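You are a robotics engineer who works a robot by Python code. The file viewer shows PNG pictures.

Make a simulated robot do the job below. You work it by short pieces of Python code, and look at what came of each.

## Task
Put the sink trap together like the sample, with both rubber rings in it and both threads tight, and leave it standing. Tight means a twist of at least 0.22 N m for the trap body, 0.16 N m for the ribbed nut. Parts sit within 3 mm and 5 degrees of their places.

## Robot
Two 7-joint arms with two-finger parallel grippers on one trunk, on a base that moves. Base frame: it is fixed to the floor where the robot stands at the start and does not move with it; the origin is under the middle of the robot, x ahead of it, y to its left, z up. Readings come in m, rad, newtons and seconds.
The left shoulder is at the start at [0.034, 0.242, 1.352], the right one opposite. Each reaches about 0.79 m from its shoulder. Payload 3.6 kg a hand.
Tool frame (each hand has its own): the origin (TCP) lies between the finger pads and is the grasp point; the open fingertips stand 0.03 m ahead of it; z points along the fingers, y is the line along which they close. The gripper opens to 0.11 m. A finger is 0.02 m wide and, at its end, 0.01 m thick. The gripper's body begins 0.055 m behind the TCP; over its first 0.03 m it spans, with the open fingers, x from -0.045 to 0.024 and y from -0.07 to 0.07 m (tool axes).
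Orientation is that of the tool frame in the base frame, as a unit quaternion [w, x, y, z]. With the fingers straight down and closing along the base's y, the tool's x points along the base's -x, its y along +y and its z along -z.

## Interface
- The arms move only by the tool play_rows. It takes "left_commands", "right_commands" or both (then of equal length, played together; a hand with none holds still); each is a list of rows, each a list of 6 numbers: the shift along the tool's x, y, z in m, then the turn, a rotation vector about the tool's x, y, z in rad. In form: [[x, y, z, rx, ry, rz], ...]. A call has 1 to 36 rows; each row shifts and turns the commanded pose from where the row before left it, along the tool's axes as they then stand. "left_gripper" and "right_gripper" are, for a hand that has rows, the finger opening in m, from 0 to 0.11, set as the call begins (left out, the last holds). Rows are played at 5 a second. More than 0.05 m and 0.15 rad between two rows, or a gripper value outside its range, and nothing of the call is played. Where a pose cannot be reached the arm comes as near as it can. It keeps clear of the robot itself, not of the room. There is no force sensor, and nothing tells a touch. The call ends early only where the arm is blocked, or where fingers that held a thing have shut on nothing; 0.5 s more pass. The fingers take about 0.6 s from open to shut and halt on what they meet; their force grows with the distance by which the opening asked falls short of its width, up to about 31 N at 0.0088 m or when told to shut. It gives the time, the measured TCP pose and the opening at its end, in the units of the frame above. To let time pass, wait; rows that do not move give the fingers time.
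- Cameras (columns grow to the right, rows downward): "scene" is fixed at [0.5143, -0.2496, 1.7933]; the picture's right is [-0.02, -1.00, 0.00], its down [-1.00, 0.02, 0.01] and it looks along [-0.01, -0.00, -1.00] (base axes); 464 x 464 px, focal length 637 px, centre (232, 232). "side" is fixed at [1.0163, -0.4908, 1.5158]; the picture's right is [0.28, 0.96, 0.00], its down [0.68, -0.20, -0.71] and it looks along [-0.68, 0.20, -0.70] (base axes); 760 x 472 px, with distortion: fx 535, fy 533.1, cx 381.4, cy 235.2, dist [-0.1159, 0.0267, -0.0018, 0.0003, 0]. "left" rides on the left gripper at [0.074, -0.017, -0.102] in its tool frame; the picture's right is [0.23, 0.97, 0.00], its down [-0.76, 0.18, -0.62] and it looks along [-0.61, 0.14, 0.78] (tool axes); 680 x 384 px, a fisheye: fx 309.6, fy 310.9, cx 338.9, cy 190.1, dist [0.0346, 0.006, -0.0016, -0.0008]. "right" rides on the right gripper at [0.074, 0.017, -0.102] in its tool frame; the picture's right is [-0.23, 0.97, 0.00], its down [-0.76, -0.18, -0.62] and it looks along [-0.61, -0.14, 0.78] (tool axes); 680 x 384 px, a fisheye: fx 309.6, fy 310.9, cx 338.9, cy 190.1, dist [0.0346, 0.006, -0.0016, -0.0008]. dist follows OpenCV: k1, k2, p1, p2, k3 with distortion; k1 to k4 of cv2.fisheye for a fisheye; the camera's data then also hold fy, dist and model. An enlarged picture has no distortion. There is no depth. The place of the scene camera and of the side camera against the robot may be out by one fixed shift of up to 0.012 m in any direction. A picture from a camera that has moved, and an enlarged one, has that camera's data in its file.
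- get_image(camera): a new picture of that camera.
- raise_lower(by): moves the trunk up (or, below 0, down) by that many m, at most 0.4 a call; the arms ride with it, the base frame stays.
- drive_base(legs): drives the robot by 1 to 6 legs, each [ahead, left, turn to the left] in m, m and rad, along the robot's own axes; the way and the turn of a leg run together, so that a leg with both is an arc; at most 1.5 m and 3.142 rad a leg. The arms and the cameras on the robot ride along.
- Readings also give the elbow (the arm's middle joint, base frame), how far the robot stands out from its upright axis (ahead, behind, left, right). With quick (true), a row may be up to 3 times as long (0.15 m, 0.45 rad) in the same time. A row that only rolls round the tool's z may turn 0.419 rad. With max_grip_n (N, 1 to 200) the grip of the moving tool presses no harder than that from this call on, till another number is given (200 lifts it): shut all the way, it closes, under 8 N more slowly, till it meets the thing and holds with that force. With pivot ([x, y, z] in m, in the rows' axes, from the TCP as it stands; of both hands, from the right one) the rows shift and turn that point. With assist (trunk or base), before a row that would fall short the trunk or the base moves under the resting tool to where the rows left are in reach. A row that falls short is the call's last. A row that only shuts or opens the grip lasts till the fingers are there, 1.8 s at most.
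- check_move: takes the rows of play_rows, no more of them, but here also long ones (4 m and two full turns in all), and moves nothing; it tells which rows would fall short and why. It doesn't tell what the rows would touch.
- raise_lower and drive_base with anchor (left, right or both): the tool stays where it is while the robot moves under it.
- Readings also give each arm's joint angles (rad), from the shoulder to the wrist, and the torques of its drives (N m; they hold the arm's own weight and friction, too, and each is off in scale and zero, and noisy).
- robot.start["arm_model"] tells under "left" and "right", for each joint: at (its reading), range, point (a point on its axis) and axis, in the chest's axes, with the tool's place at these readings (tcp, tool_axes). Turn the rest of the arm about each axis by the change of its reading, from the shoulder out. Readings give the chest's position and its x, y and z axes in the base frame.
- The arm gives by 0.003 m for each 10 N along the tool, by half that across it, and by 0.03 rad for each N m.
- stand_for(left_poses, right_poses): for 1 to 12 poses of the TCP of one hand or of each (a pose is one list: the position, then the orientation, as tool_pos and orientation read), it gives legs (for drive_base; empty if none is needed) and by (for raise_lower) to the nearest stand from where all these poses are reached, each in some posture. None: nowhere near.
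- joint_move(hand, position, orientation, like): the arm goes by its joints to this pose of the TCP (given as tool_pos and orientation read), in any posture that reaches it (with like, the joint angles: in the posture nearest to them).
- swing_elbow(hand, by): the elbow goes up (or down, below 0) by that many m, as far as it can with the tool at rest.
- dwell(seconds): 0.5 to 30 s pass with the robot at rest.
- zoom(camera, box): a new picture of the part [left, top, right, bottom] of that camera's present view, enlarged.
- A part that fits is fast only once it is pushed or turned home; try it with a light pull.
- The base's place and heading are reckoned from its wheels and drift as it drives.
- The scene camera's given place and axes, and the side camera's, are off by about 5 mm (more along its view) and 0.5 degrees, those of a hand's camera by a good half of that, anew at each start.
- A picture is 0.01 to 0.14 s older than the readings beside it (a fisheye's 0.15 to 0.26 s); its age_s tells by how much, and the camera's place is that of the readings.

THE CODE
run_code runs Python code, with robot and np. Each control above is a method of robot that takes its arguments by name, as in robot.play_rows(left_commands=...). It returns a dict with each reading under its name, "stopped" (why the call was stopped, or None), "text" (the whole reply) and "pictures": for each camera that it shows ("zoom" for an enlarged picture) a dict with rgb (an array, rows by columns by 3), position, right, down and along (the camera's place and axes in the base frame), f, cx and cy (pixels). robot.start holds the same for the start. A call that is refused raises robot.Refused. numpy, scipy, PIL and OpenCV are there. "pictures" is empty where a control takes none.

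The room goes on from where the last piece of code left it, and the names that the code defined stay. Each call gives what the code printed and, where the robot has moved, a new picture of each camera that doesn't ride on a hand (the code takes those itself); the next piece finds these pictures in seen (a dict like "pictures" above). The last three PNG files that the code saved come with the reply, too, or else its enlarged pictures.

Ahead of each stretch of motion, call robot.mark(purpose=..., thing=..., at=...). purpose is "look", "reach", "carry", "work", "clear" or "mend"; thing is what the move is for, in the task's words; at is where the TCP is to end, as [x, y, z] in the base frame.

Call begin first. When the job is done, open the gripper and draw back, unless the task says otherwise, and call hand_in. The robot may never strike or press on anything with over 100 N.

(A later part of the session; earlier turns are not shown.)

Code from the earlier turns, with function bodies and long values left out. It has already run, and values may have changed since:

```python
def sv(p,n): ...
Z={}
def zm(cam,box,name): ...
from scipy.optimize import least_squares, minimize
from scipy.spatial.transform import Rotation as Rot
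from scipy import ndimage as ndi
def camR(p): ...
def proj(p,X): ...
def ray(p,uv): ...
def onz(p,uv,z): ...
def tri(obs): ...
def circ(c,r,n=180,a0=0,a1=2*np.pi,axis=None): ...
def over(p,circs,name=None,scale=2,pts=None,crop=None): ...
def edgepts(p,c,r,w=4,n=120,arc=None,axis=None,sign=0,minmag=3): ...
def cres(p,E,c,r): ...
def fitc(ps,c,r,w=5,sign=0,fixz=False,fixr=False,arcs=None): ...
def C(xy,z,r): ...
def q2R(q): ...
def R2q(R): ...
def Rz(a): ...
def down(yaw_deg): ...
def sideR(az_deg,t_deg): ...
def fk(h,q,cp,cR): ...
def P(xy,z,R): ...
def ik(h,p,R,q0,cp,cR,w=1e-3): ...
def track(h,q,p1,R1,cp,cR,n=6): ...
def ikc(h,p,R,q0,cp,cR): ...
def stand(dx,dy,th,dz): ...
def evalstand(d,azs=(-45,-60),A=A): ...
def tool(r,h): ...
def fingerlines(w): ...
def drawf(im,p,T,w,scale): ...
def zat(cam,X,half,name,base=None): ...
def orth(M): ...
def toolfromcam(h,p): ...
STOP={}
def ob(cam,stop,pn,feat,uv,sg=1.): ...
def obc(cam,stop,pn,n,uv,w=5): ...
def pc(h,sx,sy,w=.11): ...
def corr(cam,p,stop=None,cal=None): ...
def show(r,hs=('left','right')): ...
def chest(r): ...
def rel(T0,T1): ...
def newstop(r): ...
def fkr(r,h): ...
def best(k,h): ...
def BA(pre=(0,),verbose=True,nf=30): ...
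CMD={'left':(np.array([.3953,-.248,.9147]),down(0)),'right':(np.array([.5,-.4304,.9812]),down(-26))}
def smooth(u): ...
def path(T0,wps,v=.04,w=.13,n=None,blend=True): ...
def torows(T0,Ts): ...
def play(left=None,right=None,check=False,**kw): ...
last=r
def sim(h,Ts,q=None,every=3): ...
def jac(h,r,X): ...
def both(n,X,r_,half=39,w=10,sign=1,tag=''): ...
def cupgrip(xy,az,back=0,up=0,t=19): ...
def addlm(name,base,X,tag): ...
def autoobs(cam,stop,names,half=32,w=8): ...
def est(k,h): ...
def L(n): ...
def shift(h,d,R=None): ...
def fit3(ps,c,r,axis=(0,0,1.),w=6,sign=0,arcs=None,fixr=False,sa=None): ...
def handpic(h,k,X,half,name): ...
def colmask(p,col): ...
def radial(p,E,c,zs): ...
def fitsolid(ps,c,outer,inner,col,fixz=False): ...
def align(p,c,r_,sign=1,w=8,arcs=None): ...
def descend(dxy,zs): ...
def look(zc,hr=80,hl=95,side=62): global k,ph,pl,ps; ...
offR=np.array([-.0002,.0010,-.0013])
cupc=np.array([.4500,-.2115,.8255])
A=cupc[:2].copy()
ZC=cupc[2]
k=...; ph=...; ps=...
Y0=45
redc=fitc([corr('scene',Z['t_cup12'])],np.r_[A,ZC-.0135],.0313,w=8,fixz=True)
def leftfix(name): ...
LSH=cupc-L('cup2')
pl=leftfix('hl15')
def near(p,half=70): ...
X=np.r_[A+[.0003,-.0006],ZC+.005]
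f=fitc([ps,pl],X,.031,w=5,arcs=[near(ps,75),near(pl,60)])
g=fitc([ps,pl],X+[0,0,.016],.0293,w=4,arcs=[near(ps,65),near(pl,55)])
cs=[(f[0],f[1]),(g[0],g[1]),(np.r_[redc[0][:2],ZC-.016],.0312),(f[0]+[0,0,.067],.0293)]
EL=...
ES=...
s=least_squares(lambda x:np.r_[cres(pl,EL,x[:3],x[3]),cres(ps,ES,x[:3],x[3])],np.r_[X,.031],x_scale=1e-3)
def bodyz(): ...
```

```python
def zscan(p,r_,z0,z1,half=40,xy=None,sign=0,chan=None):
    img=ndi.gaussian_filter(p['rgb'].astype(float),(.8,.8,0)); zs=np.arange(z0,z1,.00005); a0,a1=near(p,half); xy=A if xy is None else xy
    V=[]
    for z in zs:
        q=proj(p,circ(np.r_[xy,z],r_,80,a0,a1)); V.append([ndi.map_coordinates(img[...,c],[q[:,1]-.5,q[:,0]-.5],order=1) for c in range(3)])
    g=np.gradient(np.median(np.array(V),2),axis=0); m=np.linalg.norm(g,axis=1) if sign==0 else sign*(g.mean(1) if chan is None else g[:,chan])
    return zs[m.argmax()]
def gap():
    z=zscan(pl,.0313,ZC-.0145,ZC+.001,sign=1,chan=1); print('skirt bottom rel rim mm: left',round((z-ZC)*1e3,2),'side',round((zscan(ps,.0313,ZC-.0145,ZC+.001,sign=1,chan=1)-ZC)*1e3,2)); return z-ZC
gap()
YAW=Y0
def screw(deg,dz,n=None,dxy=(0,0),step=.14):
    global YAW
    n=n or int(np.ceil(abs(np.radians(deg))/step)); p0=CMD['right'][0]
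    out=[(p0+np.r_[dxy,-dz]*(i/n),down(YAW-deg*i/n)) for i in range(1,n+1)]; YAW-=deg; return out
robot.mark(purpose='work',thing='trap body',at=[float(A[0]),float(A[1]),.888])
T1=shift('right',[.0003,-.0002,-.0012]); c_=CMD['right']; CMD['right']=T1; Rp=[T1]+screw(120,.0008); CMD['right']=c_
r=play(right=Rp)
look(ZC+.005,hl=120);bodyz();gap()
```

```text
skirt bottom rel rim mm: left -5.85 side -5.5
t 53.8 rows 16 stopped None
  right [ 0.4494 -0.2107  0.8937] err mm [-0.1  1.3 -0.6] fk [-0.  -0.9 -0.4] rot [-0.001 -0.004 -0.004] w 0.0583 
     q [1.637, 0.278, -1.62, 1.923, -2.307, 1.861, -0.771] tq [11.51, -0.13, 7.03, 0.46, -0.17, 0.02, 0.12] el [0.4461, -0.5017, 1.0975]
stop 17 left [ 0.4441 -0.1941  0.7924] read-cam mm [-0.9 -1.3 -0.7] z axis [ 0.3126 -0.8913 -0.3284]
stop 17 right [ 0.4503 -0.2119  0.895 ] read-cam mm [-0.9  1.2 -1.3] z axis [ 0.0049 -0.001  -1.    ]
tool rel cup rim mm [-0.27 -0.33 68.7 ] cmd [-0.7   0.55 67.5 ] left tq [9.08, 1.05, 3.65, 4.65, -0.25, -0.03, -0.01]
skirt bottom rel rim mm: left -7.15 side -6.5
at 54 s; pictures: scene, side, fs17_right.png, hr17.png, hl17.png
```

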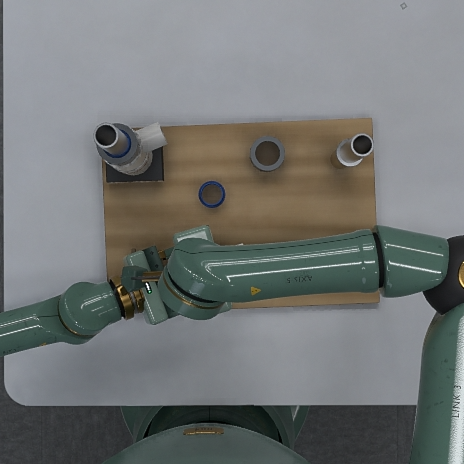

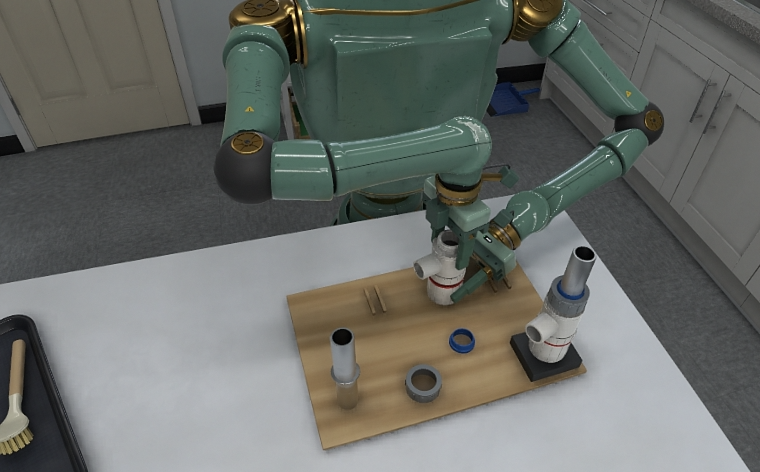

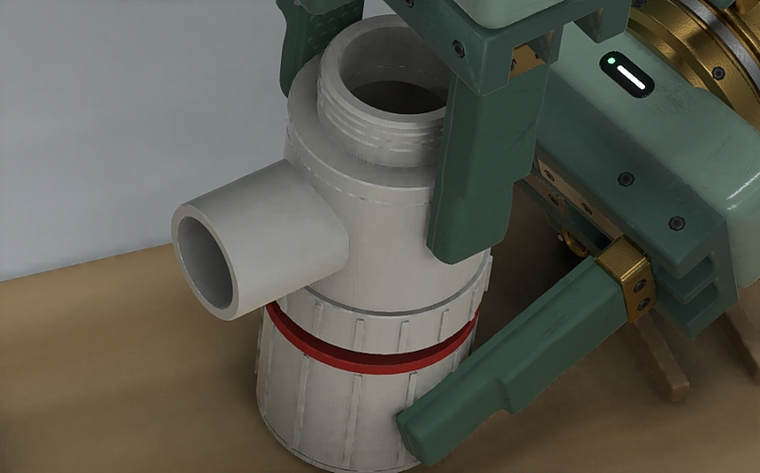

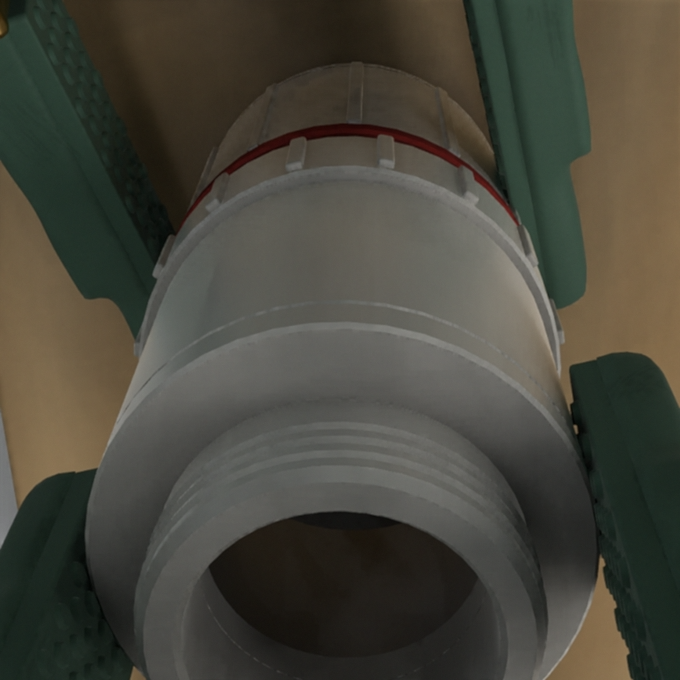

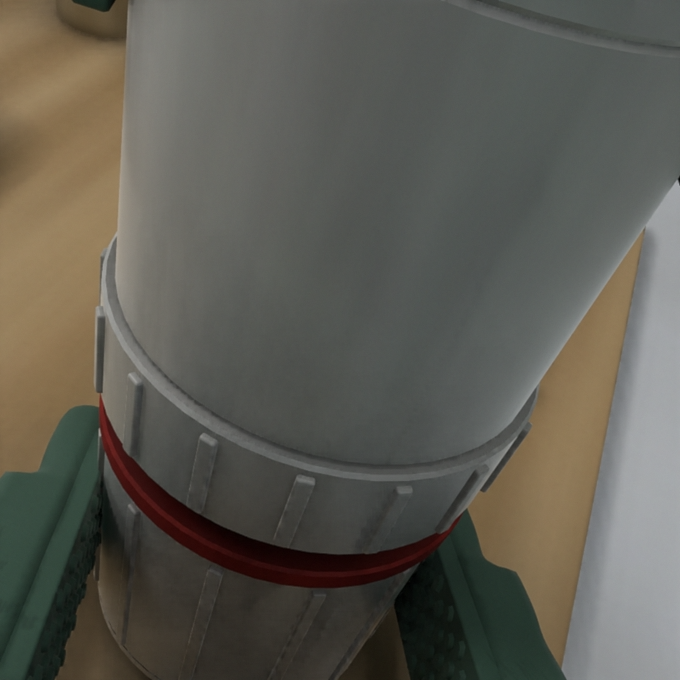

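```python
def roll(deg,dz0=0,dz1=0,step=.3):
    """first and last row are slow and carry the feed; the rows between only roll"""
    global YAW
    p0=CMD['right'][0]; e=np.sign(deg)*8.; mid=deg-2*e; n=int(np.ceil(abs(np.radians(mid))/step))
    p1=p0-[0,0,dz0]
    out=[(p1,down(YAW-e))]+[(p1,down(YAW-e-mid*i/n)) for i in range(1,n+1)]+[(p1-[0,0,dz1],down(YAW-deg))]; YAW-=deg; return out
def rel(T0,T1):
    return [float(round(v,9)) for v in np.r_[T0[1].T@(T1[0]-T0[0]),Rot.from_matrix(T0[1].T@T1[1]).as_rotvec()]]
y_=YAW; Rp=roll(210,.0007,.0007); c=play(right=Rp,check=True); print(c['text'])
if 'every row' in c['text']:
    r=play(right=Rp); print([l for l in r['text'].split('\n') if 'allow' in l])
    look(ZC+.005,hl=120);bodyz();gap()
else: YAW=y_
```

```text
every row is in reach
t 57.0 rows 14 stopped None
  right [ 0.4485 -0.2106  0.8921] err mm [-1.   1.4 -0.8] fk [-1.   1.6 -0.4] rot [ 0.     0.003 -0.005] w 0.0583 
     q [1.403, 0.26, -1.388, 1.915, -2.646, 2.199, 2.655] tq [12.08, -1.29, 7.9, 1.91, -0.49, -0.14, 0.16] el [0.4291, -0.495, 1.0351]
["right joints allow a turn about the tool's z of: [0.524, -6.109]"]
stop 18 left [ 0.4442 -0.194   0.7924] read-cam mm [-1.  -1.3 -0.7] z axis [ 0.3135 -0.8919 -0.3259]
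stop 18 right [ 0.4488 -0.2112  0.8929] read-cam mm [-0.3  0.6 -0.8] z axis [-0.0014 -0.0006 -1.    ]
tool rel cup rim mm [-1.41  0.78 67.  ] cmd [-0.7   0.55 66.1 ] left tq [8.69, 1.2, 4.22, 5.0, -0.37, 0.18, -0.03]
skirt bottom rel rim mm: left -8.4 side -8.2
at 57 s; pictures: scene, side, fs18_right.png, hr18.png, hl18.png
```

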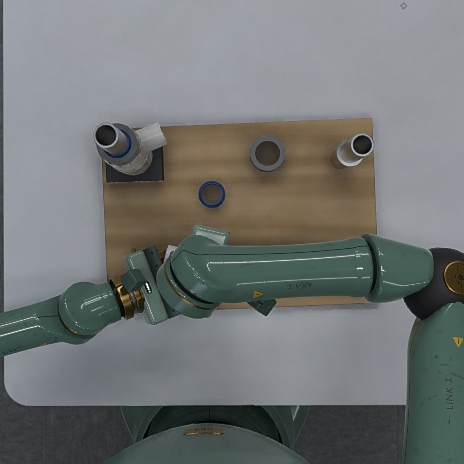

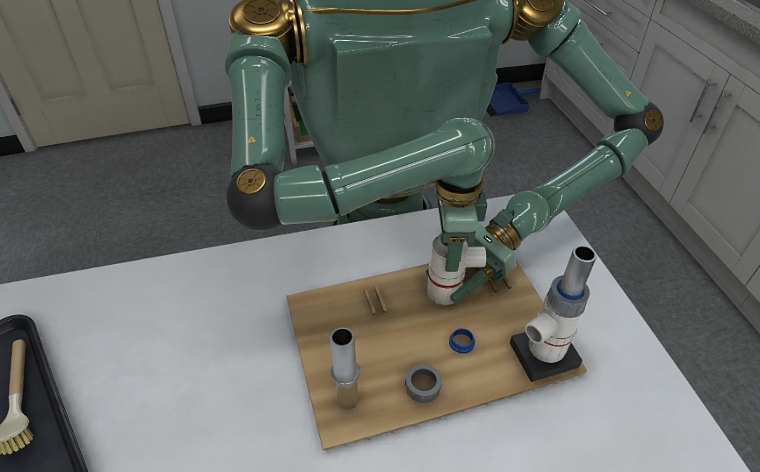

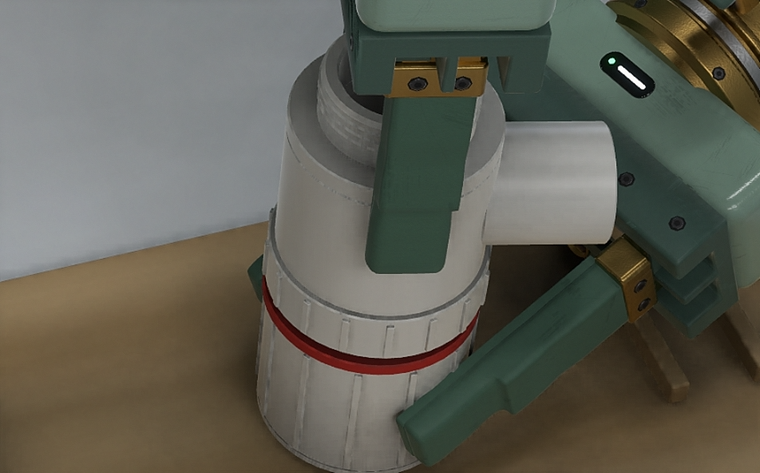

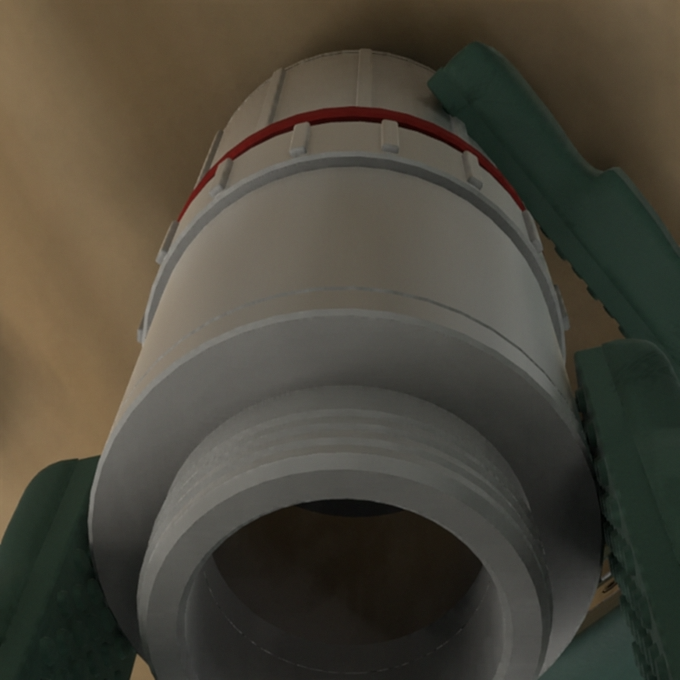

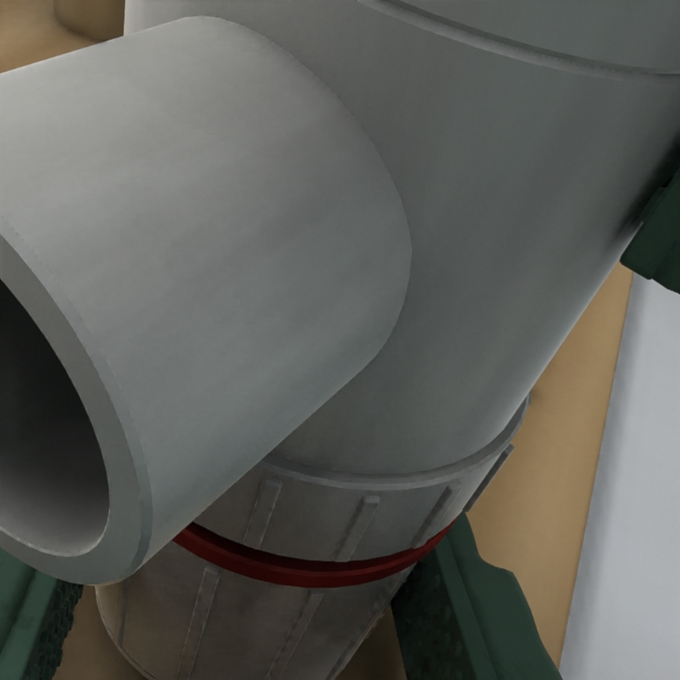

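```python
def seq(*fs):
    c_=CMD['right']; out=[]
    for f in fs:
        out+=f(); CMD['right']=out[-1]
    CMD['right']=c_; return out
r=play(right=[CMD['right']]*2+path(CMD['right'],[shift('right',[.0005,-.0003,.0135])],n=3),right_gripper=0.073)
T=fkr(r,'right'); print('tips above skirt bottom',T[0][2]-.03-(ZC-.0083), tool(r,'right')[0][2]-.03-(ZC-.0083))
if r['right_gripper_width']>.07 and (T[0][2]+tool(r,'right')[0][2])/2-.03-(ZC-.0083)>.0565:
    r=play(right=roll(-330,step=.4))
look(ZC+.005,hl=120);bodyz();gap()
```

```text
t 58.6 rows 5 stopped None
  right [ 0.4499 -0.2113  0.9045] err mm [-0.1  1.  -1.9] fk [-0.   1.1 -1. ] rot [ 0.     0.003 -0.005] w 0.0734 
     q [1.431, 0.26, -1.375, 1.92, -2.627, 2.22, 2.648] tq [12.52, -1.91, 7.84, 1.67, 0.03, 0.18, 0.08] el [0.4305, -0.4952, 1.0461]
tips above skirt bottom 0.05818796662094472 0.05729999999999991
t 62.3 rows 16 stopped None
  right [ 0.4506 -0.2101  0.9052] err mm [ 0.6  2.2 -1.2] fk [-0.7  2.6 -1.3] rot [-0.002 -0.001 -0.001] w 0.0734 
     q [2.035, 0.185, -1.991, 1.918, -1.805, 1.349, -2.665] tq [11.95, 1.78, 7.41, -0.53, -0.08, 0.06, 0.05] el [0.4422, -0.4756, 1.212]
stop 19 left [ 0.4442 -0.1942  0.7924] read-cam mm [-1.  -1.2 -0.7] z axis [ 0.3132 -0.8916 -0.3269]
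stop 19 right [ 0.4505 -0.2111  0.9071] read-cam mm [ 0.1  1.  -1.9] z axis [ 0.0004 -0.0029 -1.    ]
tool rel cup rim mm [ 0.12  1.22 80.32] cmd [-0.2   0.25 79.6 ] left tq [9.57, 1.26, 4.04, 4.28, -0.2, -0.07, 0.05]
skirt bottom rel rim mm: left -8.5 side -8.05
at 62 s; pictures: scene, side, fs19_right.png, hr19.png, hl19.png
```

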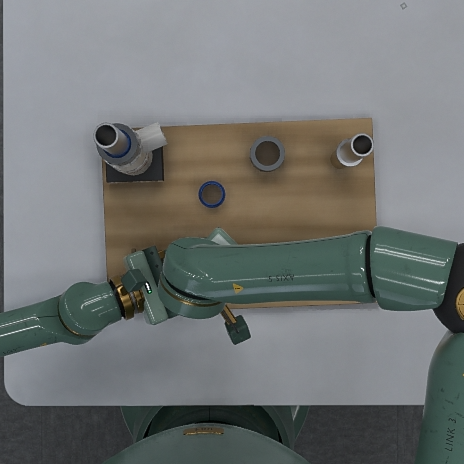

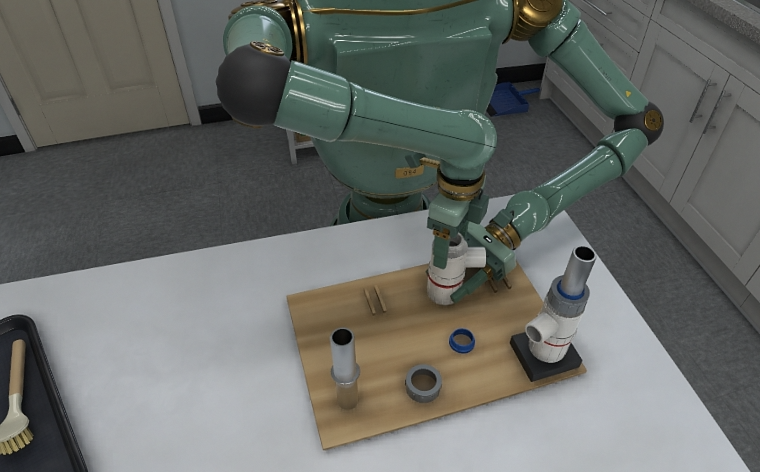

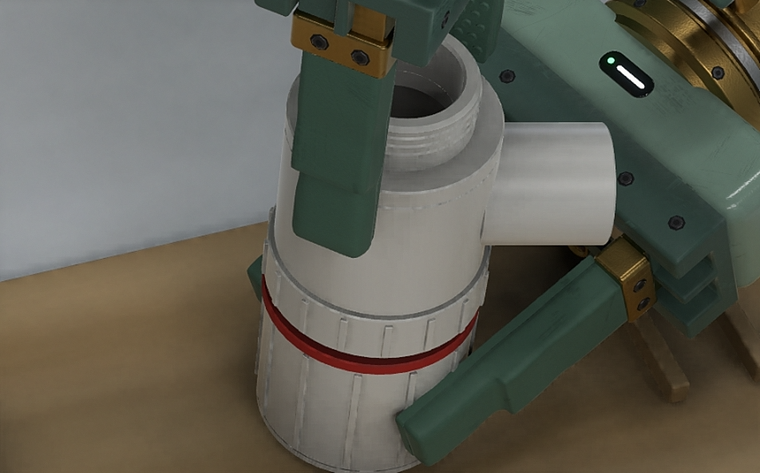

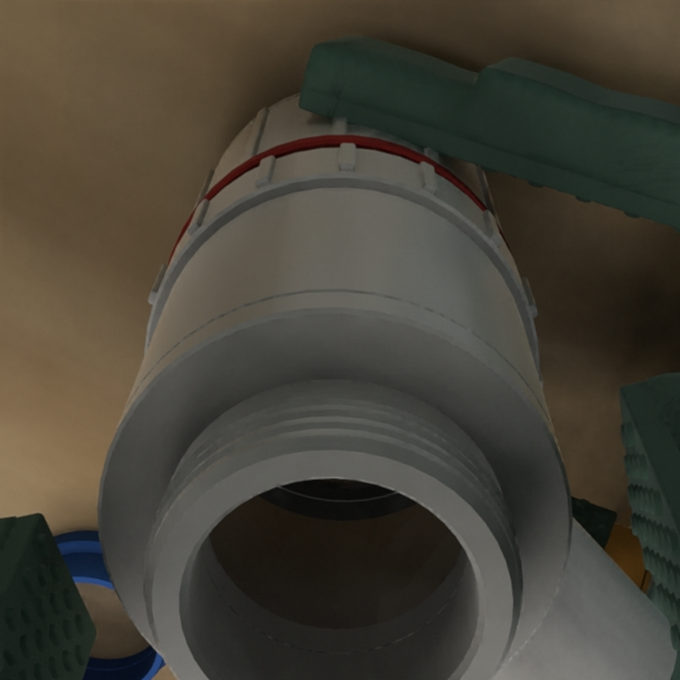

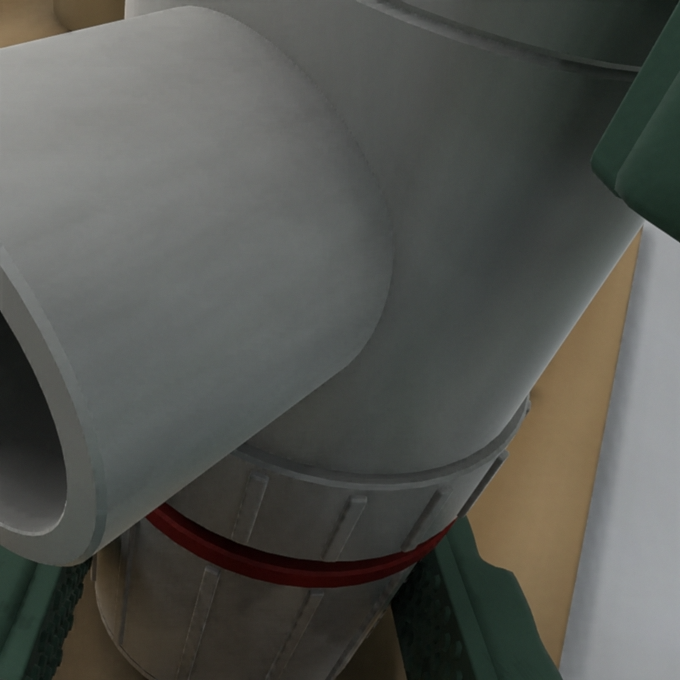

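```python
r=play(right=[CMD['right']],right_gripper=0.045,max_grip_n=12)
def stroke(deg,dz,dxy=(0,0),step=.33):
    """a long roll with the feed in the first, a middle and the last row"""
    global YAW
    p0=CMD['right'][0]+np.r_[dxy,0]; e=8.; half=(deg-3*e)/2; n=int(np.ceil(np.radians(half)/step)); y=YAW; out=[]
    for j,f in enumerate((.33,.83,1.)):
        y-=e; p=p0-[0,0,dz*f]; out.append((p,down(y)))
        if j<2:
            for i in range(n): y-=half/n; out.append((p,down(y)))
    YAW-=deg; return out
if .055<r['right_gripper_width']<.062:
    r=play(right=stroke(330,.00275,dxy=(0,-.0006)))
look(ZC+.005,hl=120);bodyz();gap()
```

```text
t 63.4 rows 1 stopped None
  right [ 0.4503 -0.2105  0.9051] err mm [ 0.3  1.8 -1.3] fk [-0.9  1.8 -1.7] rot [-0.     0.006  0.   ] w 0.0588 
     q [2.033, 0.188, -1.991, 1.918, -1.803, 1.349, -2.67] tq [13.15, 0.72, 7.82, -1.12, -0.2, 0.07, 0.15] el [0.4399, -0.4784, 1.2114]
t 68.0 rows 21 stopped None
  right [ 0.451  -0.2116  0.9012] err mm [ 1.   1.3 -2.4] fk [-0.5  1.3 -1.4] rot [-0.002  0.006 -0.002] w 0.0588 
     q [1.445, 0.264, -1.4, 1.916, -2.592, 2.182, 2.672] tq [12.02, -1.14, 7.84, 1.43, -0.29, 0.06, 0.13] el [0.4328, -0.4978, 1.0483]
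stop 20 left [ 0.4441 -0.1944  0.7927] read-cam mm [-0.5 -1.3 -1. ] z axis [ 0.313  -0.8928 -0.3241]
stop 20 right [ 0.4499 -0.2116  0.9037] read-cam mm [ 1.1 -0.  -2.5] z axis [-0.005  -0.0006 -1.    ]
tool rel cup rim mm [ 0.14 -0.09 76.87] cmd [-0.2  -0.35 76.85] left tq [8.85, 2.16, 3.45, 4.79, -0.27, 0.17, 0.07]
skirt bottom rel rim mm: left -11.05 side -11.6
at 68 s; pictures: scene, side, fs20_right.png, hr20.png, hl20.png
```

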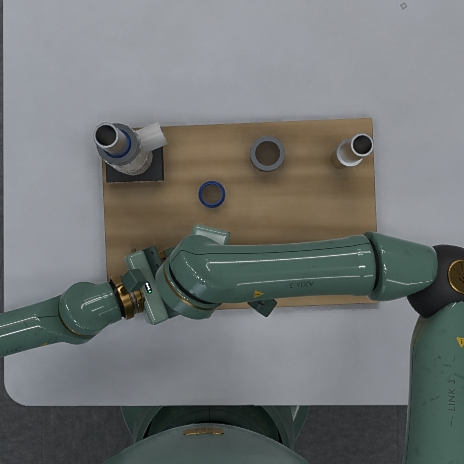

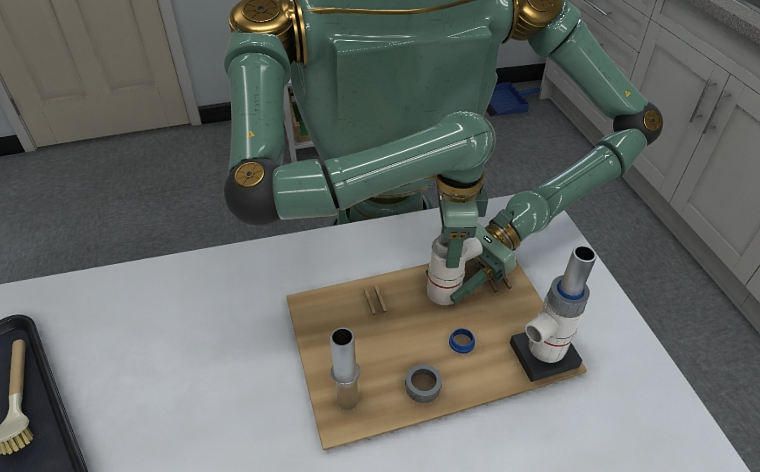

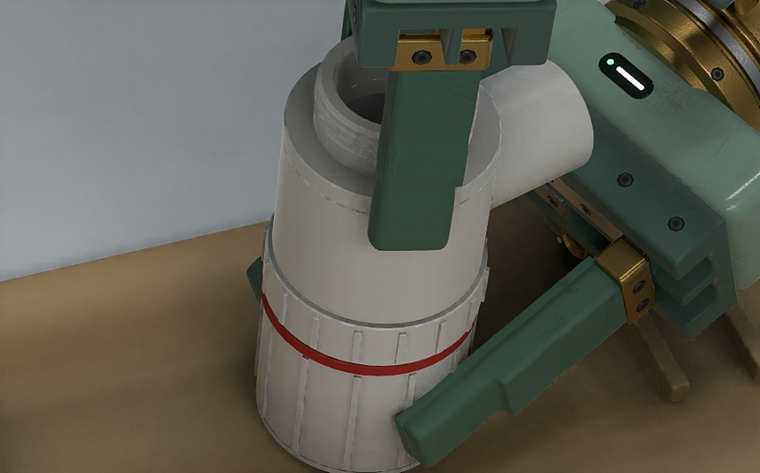

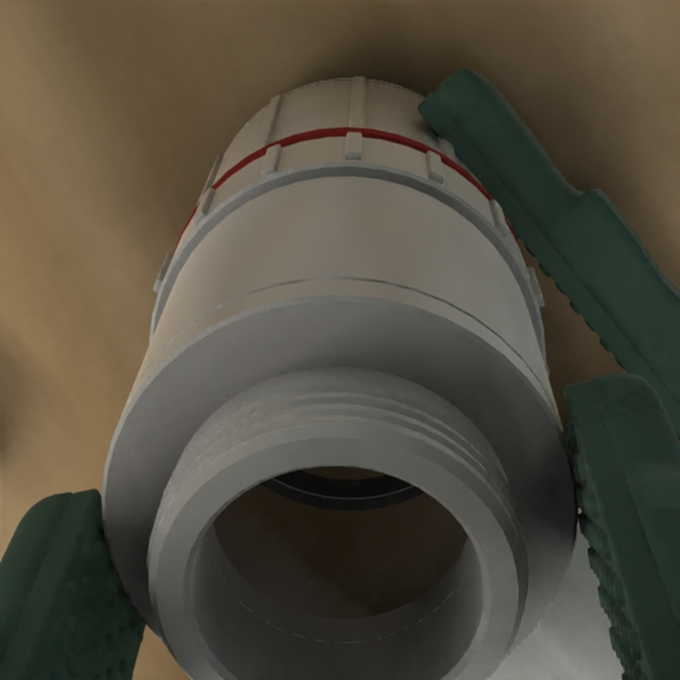

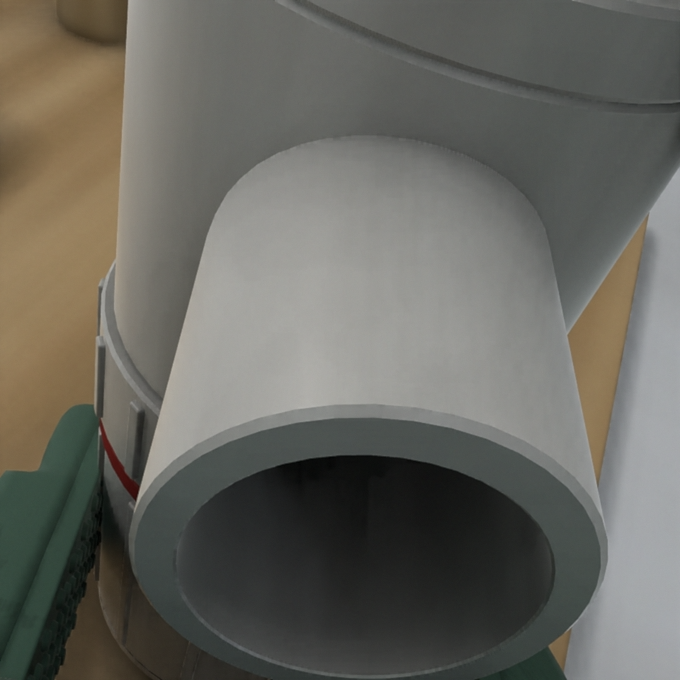

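```python
r=play(right=[CMD['right']]*2+roll(-330,step=.4),right_gripper=0.073,max_grip_n=200)
r=play(right=[CMD['right']],right_gripper=0.045,max_grip_n=14)
look(ZC+.005,hl=120); ref_h=ph
if .055<r['right_gripper_width']<.062:
    r=play(right=roll(150,.0007,.0005))
look(ZC+.005,hl=120);bodyz();gap()
```

```text
t 72.2 rows 18 stopped None
  right [ 0.4504 -0.2127  0.9031] err mm [ 0.4  0.2 -0.5] fk [-0.2 -0.4 -1.8] rot [ 0.004 -0.    -0.003] w 0.0737 
     q [2.037, 0.192, -2.0, 1.925, -1.806, 1.332, -2.656] tq [12.77, 0.66, 7.57, -0.56, 0.07, 0.2, 0.08] el [0.4398, -0.4769, 1.21]
t 73.3 rows 1 stopped None
  right [ 0.4512 -0.2122  0.9028] err mm [ 1.2  0.7 -0.8] fk [-0.7  0.  -2.2] rot [ 0.004  0.002 -0.003] w 0.0588 
     q [2.035, 0.19, -2.0, 1.922, -1.803, 1.333, -2.66] tq [11.96, 0.58, 7.02, -1.15, -0.13, 0.05, 0.06] el [0.4401, -0.4788, 1.21]
stop 21 left [ 0.4439 -0.1942  0.7927] read-cam mm [-0.6 -1.3 -0.9] z axis [ 0.3128 -0.8928 -0.3242]
stop 21 right [ 0.4504 -0.2105  0.9025] read-cam mm [ 0.8 -1.7  0.3] z axis [-0.0028  0.005  -1.    ]
t 75.7 rows 10 stopped None
  right [ 0.4503 -0.2121  0.9   ] err mm [ 0.3  0.8 -2.4] fk [-1.1  0.4 -0.3] rot [-0.001  0.002  0.008] w 0.058 
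     q [1.834, 0.253, -1.805, 1.922, -2.054, 1.606, -0.136] tq [12.65, 1.71, 7.83, -0.7, -0.42, 0.15, 0.6] el [0.4443, -0.4927, 1.156]
stop 22 left [ 0.4444 -0.1949  0.7925] read-cam mm [-0.9 -0.2 -0.8] z axis [ 0.3011 -0.8945 -0.3304]
stop 22 right [ 0.4491 -0.2118  0.902 ] read-cam mm [ 1.2 -0.3 -2. ] z axis [-0.0009 -0.0005 -1.    ]
tool rel cup rim mm [-0.56 -0.61 75.87] cmd [-0.2  -0.35 75.65] left tq [9.33, 0.9, 3.86, 4.71, -0.17, -0.06, 0.05]
skirt bottom rel rim mm: left -12.6 side -11.25
at 76 s; pictures: scene, side, fs22_right.png, hr22.png, hl22.png
```

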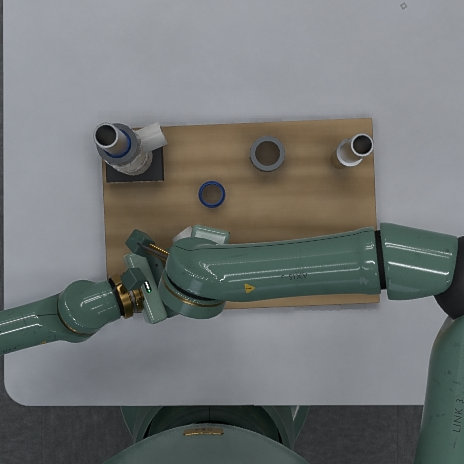

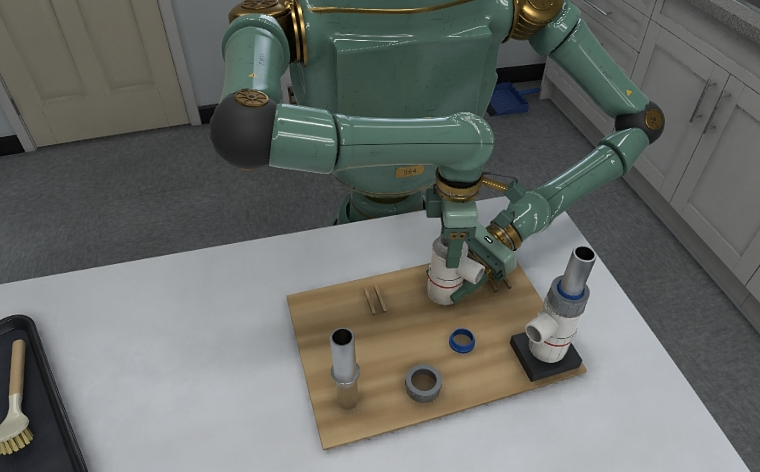

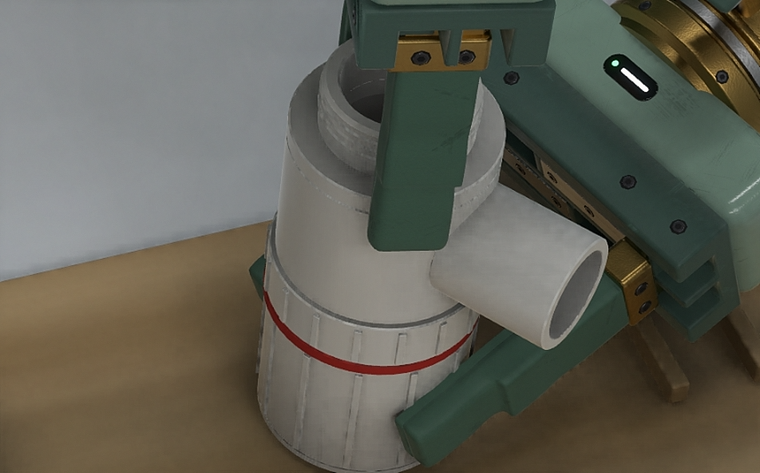

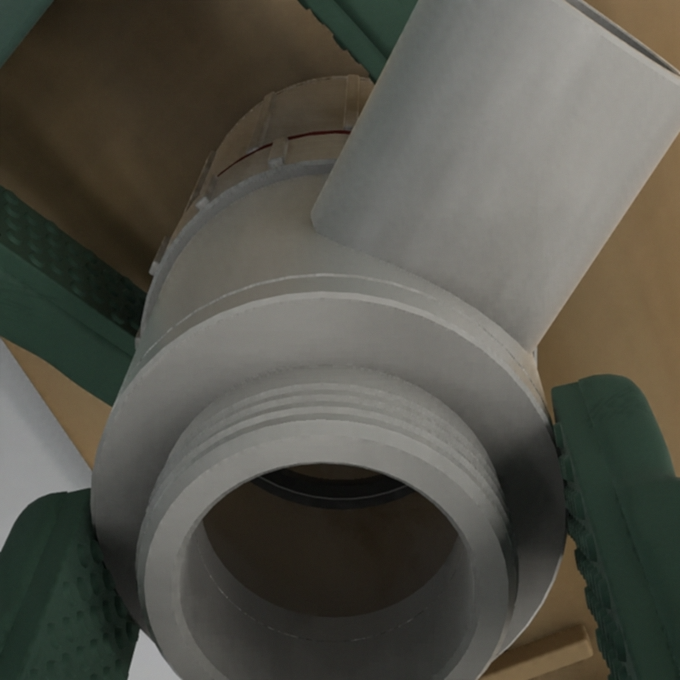

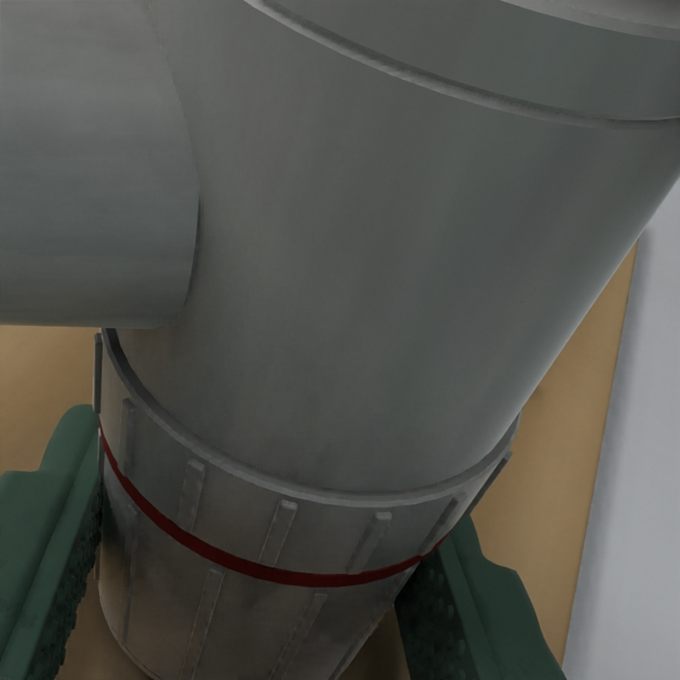

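```python
robot.mark(purpose='clear',thing='trap body',at=[float(A[0]),float(A[1]),.94])
r=play(right=[CMD['right']],right_gripper=0.07,max_grip_n=200)
PP=L('pipe2'); PG=PP-[0,0,.025]
robot.mark(purpose='reach',thing='pipe',at=[float(v) for v in PG])
Rp=path(CMD['right'],[shift('right',[0,0,.04]),(np.r_[A*.5+PP[:2]*.5,.99],down(YAW)),(np.r_[PP[:2],.982]-offR,down(YAW)),(np.r_[PP[:2],.95]-offR,down(YAW))],v=.028)
for T in Rp: print(T[0])
print(play(right=Rp,check=True)['text'])
r=play(right=Rp); k=newstop(r)
ph=handpic('right',k,PP,70,f'hr{k}'); f=fitc([ph],PP,.0129,sign=1,fixz=True,w=10); print(f, 'pipe - tool',((f[0]-STOP[k]['right'][0])*1e3).round(1), ((PP-best(k,'right')[0])*1e3).round(1))
bt=both('body',np.r_[A,.8935],.0168,tag='23')
```

```text
t 76.4 rows 1 stopped None
  right [ 0.4495 -0.2104  0.9019] err mm [-0.5  2.5 -0.5] fk [-0.5  0.7 -0.6] rot [0.    0.003 0.005] w 0.0698 
     q [1.833, 0.253, -1.805, 1.92, -2.054, 1.604, -0.133] tq [12.23, 0.66, 8.28, 0.01, -0.12, 0.13, 0.11] el [0.4443, -0.4927, 1.156]
[ 0.45   -0.2129  0.9129]
[ 0.45   -0.2129  0.9325]
[ 0.4515 -0.2148  0.95  ]
[ 0.4614 -0.2278  0.9635]
[ 0.4779 -0.2495  0.9749]
[ 0.4978 -0.2757  0.9835]
[ 0.5178 -0.3021  0.9887]
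[ 0.5351 -0.3251  0.99  ]
[ 0.5545 -0.3511  0.9897]
[ 0.5758 -0.3797  0.9889]
[ 0.5951 -0.4057  0.9876]
[ 0.6085 -0.4238  0.9855]
[ 0.6124 -0.4291  0.9816]
[ 0.6124 -0.4291  0.9627]
[ 0.6124 -0.4291  0.9513]
every row is in reach
t 79.8 rows 15 stopped None
  right [ 0.6115 -0.4283  0.9495] err mm [-0.9  0.8 -1.8] fk [-1.5  1.3 -2. ] rot [ 0.     0.003 -0.002] w 0.0698 
     q [1.972, 0.67, -1.885, 1.522, -1.902, 1.677, -1.005] tq [14.64, -0.62, 7.99, -0.51, -0.04, 0.01, 0.1] el [0.3984, -0.6146, 1.1828]
stop 23 left [ 0.4448 -0.1934  0.792 ] read-cam mm [-1.6 -1.8 -0.4] z axis [ 0.3123 -0.8913 -0.3288]
stop 23 right [ 0.6125 -0.4294  0.95  ] read-cam mm [-1.   1.1 -0.5] z axis [-0.0025 -0.0019 -1.    ]
(array([ 0.6123, -0.4282,  0.9337]), np.float64(0.0128), 0.024, [120]) pipe - tool [ -0.2   1.3 -16.3] [  0.6   0.4 -15.9]
body (array([ 0.4495, -0.2107,  0.8943]), np.float64(0.01684), 0.203, [120, 120])
at 80 s; pictures: scene, side, hr23.png, s_body23.png, t_body23.png
```

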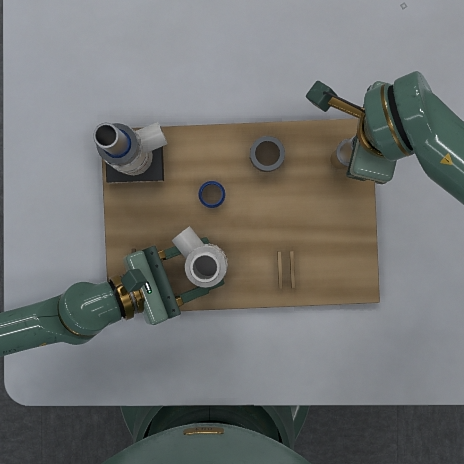

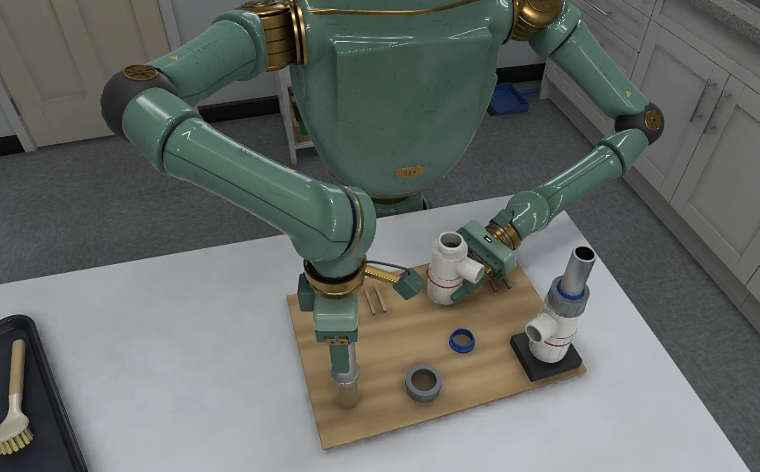

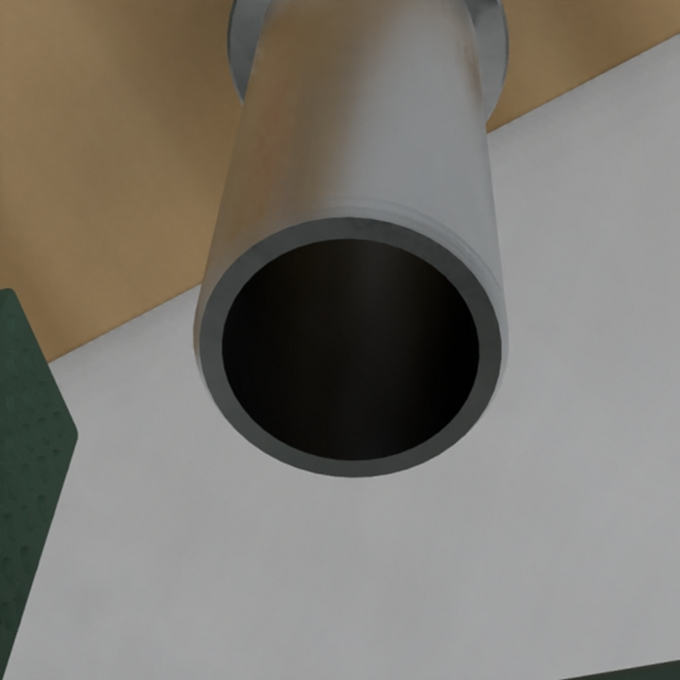

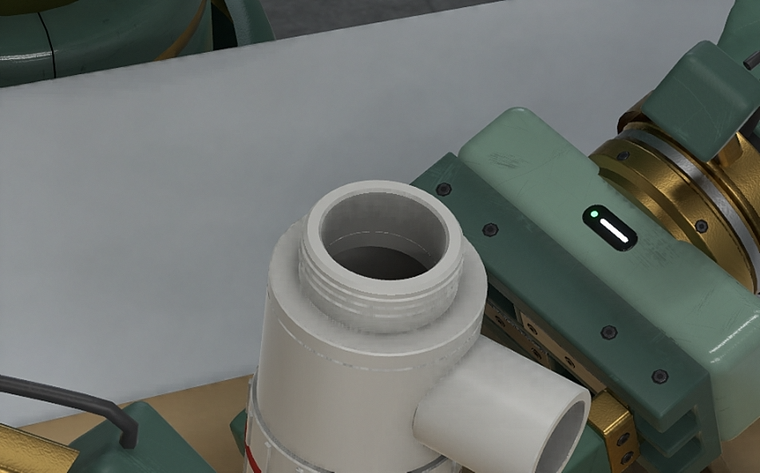

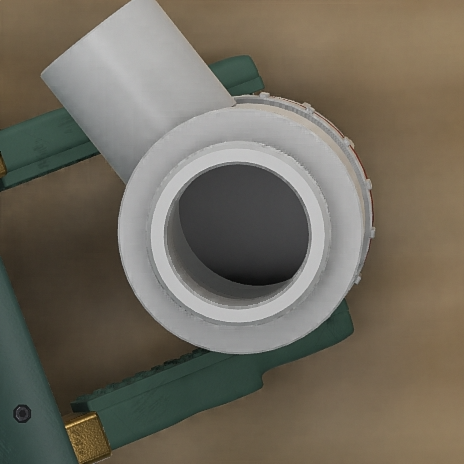

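```python
r=play(right=path(CMD['right'],[shift('right',[.0002,.0009,-.0409])],v=.014),right_gripper=0.05)
r=play(right=[CMD['right']],right_gripper=0.02,max_grip_n=20)
k=newstop(r); Tg=best(k,'right'); pipecmd=CMD['right'][0].copy(); print(Tg[0],Tg[1][:,2])
if .028<r['right_gripper_width']<.034:
    robot.mark(purpose='carry',thing='pipe',at=[float(A[0]),float(A[1]),.957])
    zt=pipecmd[2]+(bt[2]-.7603)+.006
    p0=pipecmd; Ab=bt[:2]-offR[:2]
    Rp=path(CMD['right'],[shift('right',[0,0,.07]),(np.r_[p0[:2]*.6+Ab*.4,zt+.012],down(YAW)),(np.r_[p0[:2]*.1+Ab*.9,zt+.012],down(YAW)),(np.r_[Ab,zt],down(YAW))],v=.028)
    for T in Rp: print(T[0],round(T[0][2]-pipecmd[2],3),round(np.linalg.norm(T[0][:2]-Ab),3))
    print(play(right=Rp,check=True)['text'])
    r=play(right=Rp)
    look(bt[2],hr=55,hl=120)
```

```text
t 81.3 rows 5 stopped None
  right [ 0.6115 -0.4278  0.9074] err mm [-1.1  0.4 -3. ] fk [-1.7  1.1 -2.1] rot [ 0.     0.003 -0.002] w 0.0501 
     q [1.888, 0.663, -1.89, 1.513, -1.929, 1.597, -0.963] tq [14.68, -0.26, 7.95, -0.29, -0.06, 0.02, 0.1] el [0.4012, -0.6128, 1.1606]
t 82.2 rows 1 stopped None
  right [ 0.6112 -0.4278  0.9078] err mm [-1.4  0.4 -2.6] fk [-2.7  1.8 -2.3] rot [ 0.     0.003 -0.002] w 0.0306 
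     q [1.888, 0.663, -1.89, 1.515, -1.927, 1.599, -0.965] tq [15.22, -0.3, 8.36, -0.46, -0.07, 0.05, 0.12] el [0.4012, -0.6128, 1.1606]
stop 24 left [ 0.4448 -0.1935  0.792 ] read-cam mm [-1.6 -1.8 -0.4] z axis [ 0.3123 -0.8913 -0.3287]
stop 24 right [ 0.6123 -0.4276  0.909 ] read-cam mm [-1.1 -0.2 -1.2] z axis [-0.0053 -0.0008 -1.    ]
[ 0.6111 -0.4273  0.9083] [-0.0045 -0.0002 -1.    ]
[ 0.6126 -0.4282  0.9204] 0.01 0.271
[ 0.6126 -0.4282  0.9397] 0.029 0.271
[ 0.6126 -0.4282  0.966 ] 0.056 0.271
[ 0.612  -0.4274  0.9879] 0.078 0.27
[ 0.6051 -0.4182  1.0097] 0.099 0.258
[ 0.5922 -0.4011  1.0306] 0.12 0.237
[ 0.5761 -0.3797  1.0481] 0.138 0.21
[ 0.5593 -0.3573  1.0595] 0.149 0.182
[ 0.5441 -0.3372  1.0624] 0.152 0.157
[ 0.5289 -0.317   1.0624] 0.152 0.132
[ 0.5127 -0.2955  1.0624] 0.152 0.105
[ 0.4961 -0.2734  1.0624] 0.152 0.077
[ 0.4797 -0.2517  1.0624] 0.152 0.05
[ 0.4642 -0.231   1.0622] 0.152 0.024
[ 0.4545 -0.2181  1.0551] 0.145 0.008
[ 0.4497 -0.2117  1.0504] 0.14 0.0
every row is in reach
t 85.9 rows 16 stopped None
  right [ 0.4502 -0.2122  1.0481] err mm [ 0.5 -0.5 -2.3] fk [-0.2  1.7 -0.9] rot [-0.001  0.004 -0.002] w 0.0306 
     q [2.119, 0.274, -1.616, 1.874, -1.805, 1.838, -0.307] tq [11.94, 1.55, 8.16, -1.58, -0.02, 0.02, 0.05] el [0.424, -0.5013, 1.2413]
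stop 25 left [ 0.4448 -0.1937  0.792 ] read-cam mm [-1.6 -1.7 -0.4] z axis [ 0.3124 -0.8914 -0.3283]
stop 25 right [ 0.4501 -0.211   1.0495] read-cam mm [ 0.1 -1.2 -1.4] z axis [-0.0046  0.0007 -1.    ]
at 86 s; pictures: scene, side, fs25_right.png, hr25.png, hl25.png
```

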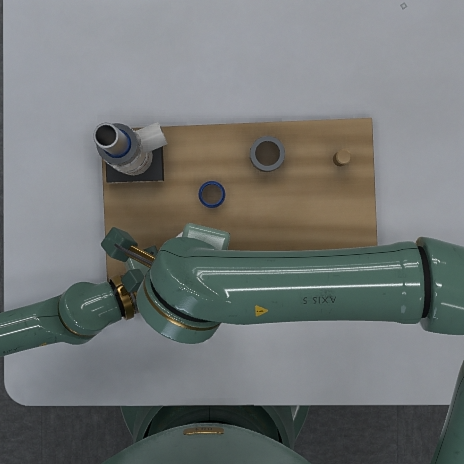

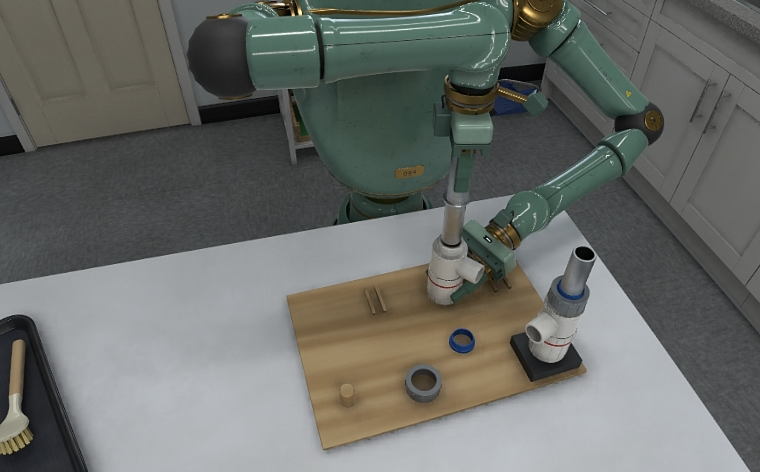

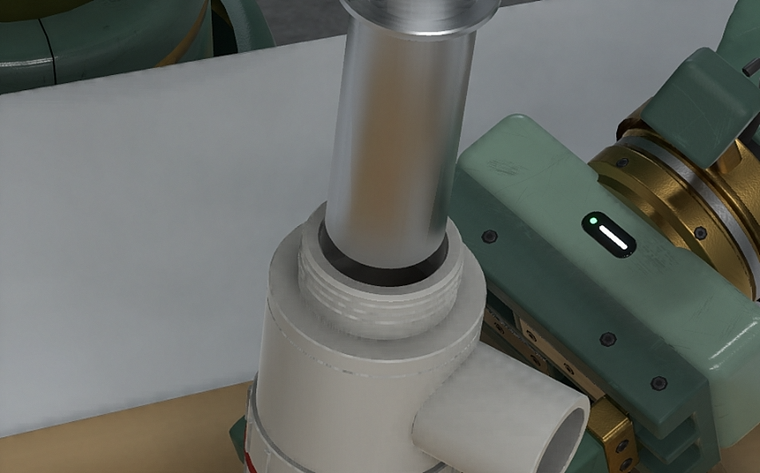

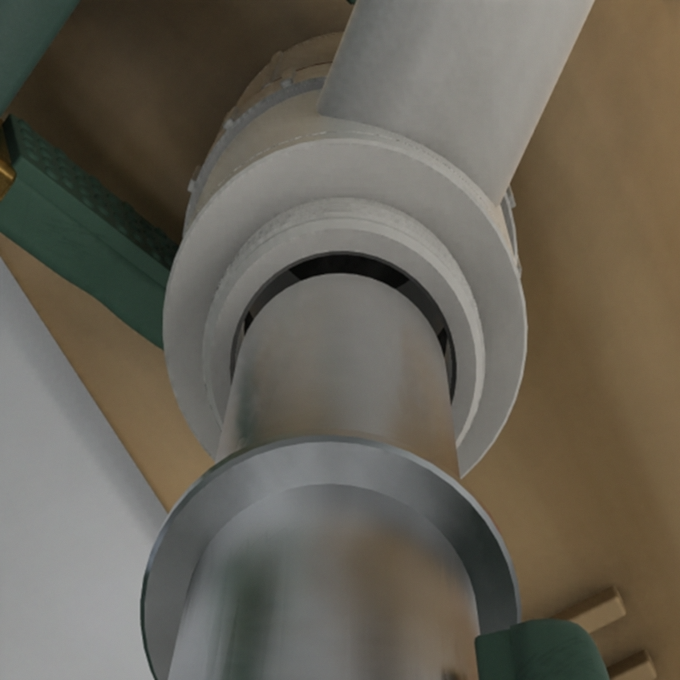

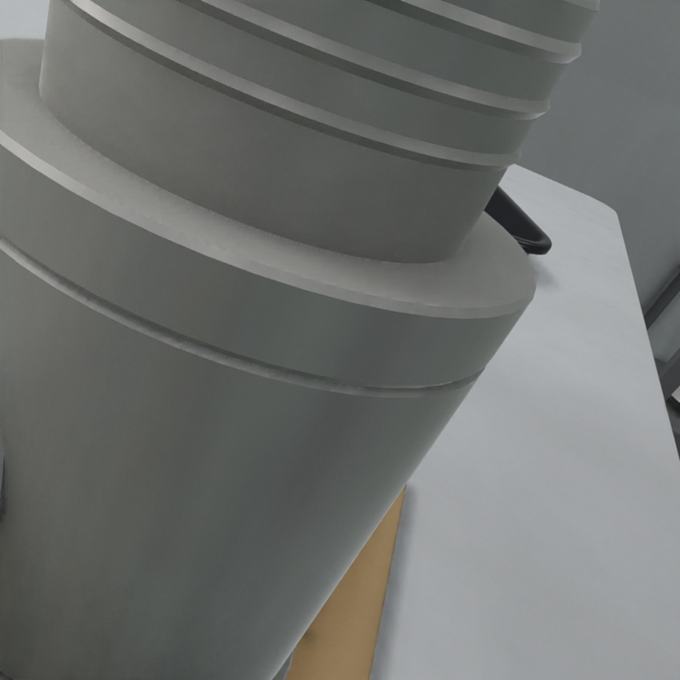

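```python
A=bt[:2].copy()
sh=fitc([corr('scene',Z['t_body23']),corr('side',Z['s_body23'])],bt-[0,0,.0143],.0293,w=4); print('shoulder',sh)
to=fitc([corr('scene',Z['t_body23'])],bt,.0205,w=3,fixz=True,sign=-1); print('top outer',to)
ti=fitc([corr('scene',Z['t_body23'])],bt,.017,w=3,fixz=True,sign=1); print('top inner',ti)
ph2=align(ph,sh[0],sh[1],sign=0,w=6,arcs=[near(ph,115)])
b1=fitc([ps,ph2],bt,.0168,w=4,sign=1,arcs=[near(ps,85),near(ph2,95)]); print('bore near edges',((b1[0]-bt)*1e3).round(2),b1[1:])
f=fitc([ps,ph2],bt+[0,0,.006],.0157,w=5,sign=-1,arcs=[near(ps,80),near(ph2,75)]); print('pipe end',((f[0]-bt)*1e3).round(2),f[1:])
ps3=corr('side',zat('side',np.r_[A+[.009,0],bt[2]+.09],62,'s_col'))
g=fitc([ps3,ph2],f[0]+[0,0,.0865],.021,w=6,arcs=[near(ps3,100),near(ph2,100)]); print('collar',((g[0]-bt)*1e3).round(2),g[1:])
cs=[(b1[0],b1[1]),(f[0],f[1]),(g[0],g[1]),(sh[0],sh[1])]
over(ph2,cs,'a.png');over(ps,cs,'b.png',scale=3,crop=[230,0,540,400]);
```

```text
shoulder (array([ 0.4499, -0.2111,  0.8794]), np.float64(0.02951), 0.065, [120, 104])
top outer (array([ 0.4498, -0.2111,  0.8943]), np.float64(0.02055), 0.004, [120])
top inner (array([ 0.4499, -0.2107,  0.8943]), np.float64(0.01718), 0.098, [120])
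  align [ 0.51 -0.01 -0.  ] (0.034, [105])
bore near edges [ 0.36 -0.43  1.36] (np.float64(0.01749), 0.011, [120, 120])
pipe end [ 0.16 -0.44  6.45] (np.float64(0.01582), 0.074, [120, 120])
collar [ 0.36 -0.29 93.15] (np.float64(0.02067), 0.072, [117, 108])
at 86 s; pictures: s_col.png, a.png, b.png
```

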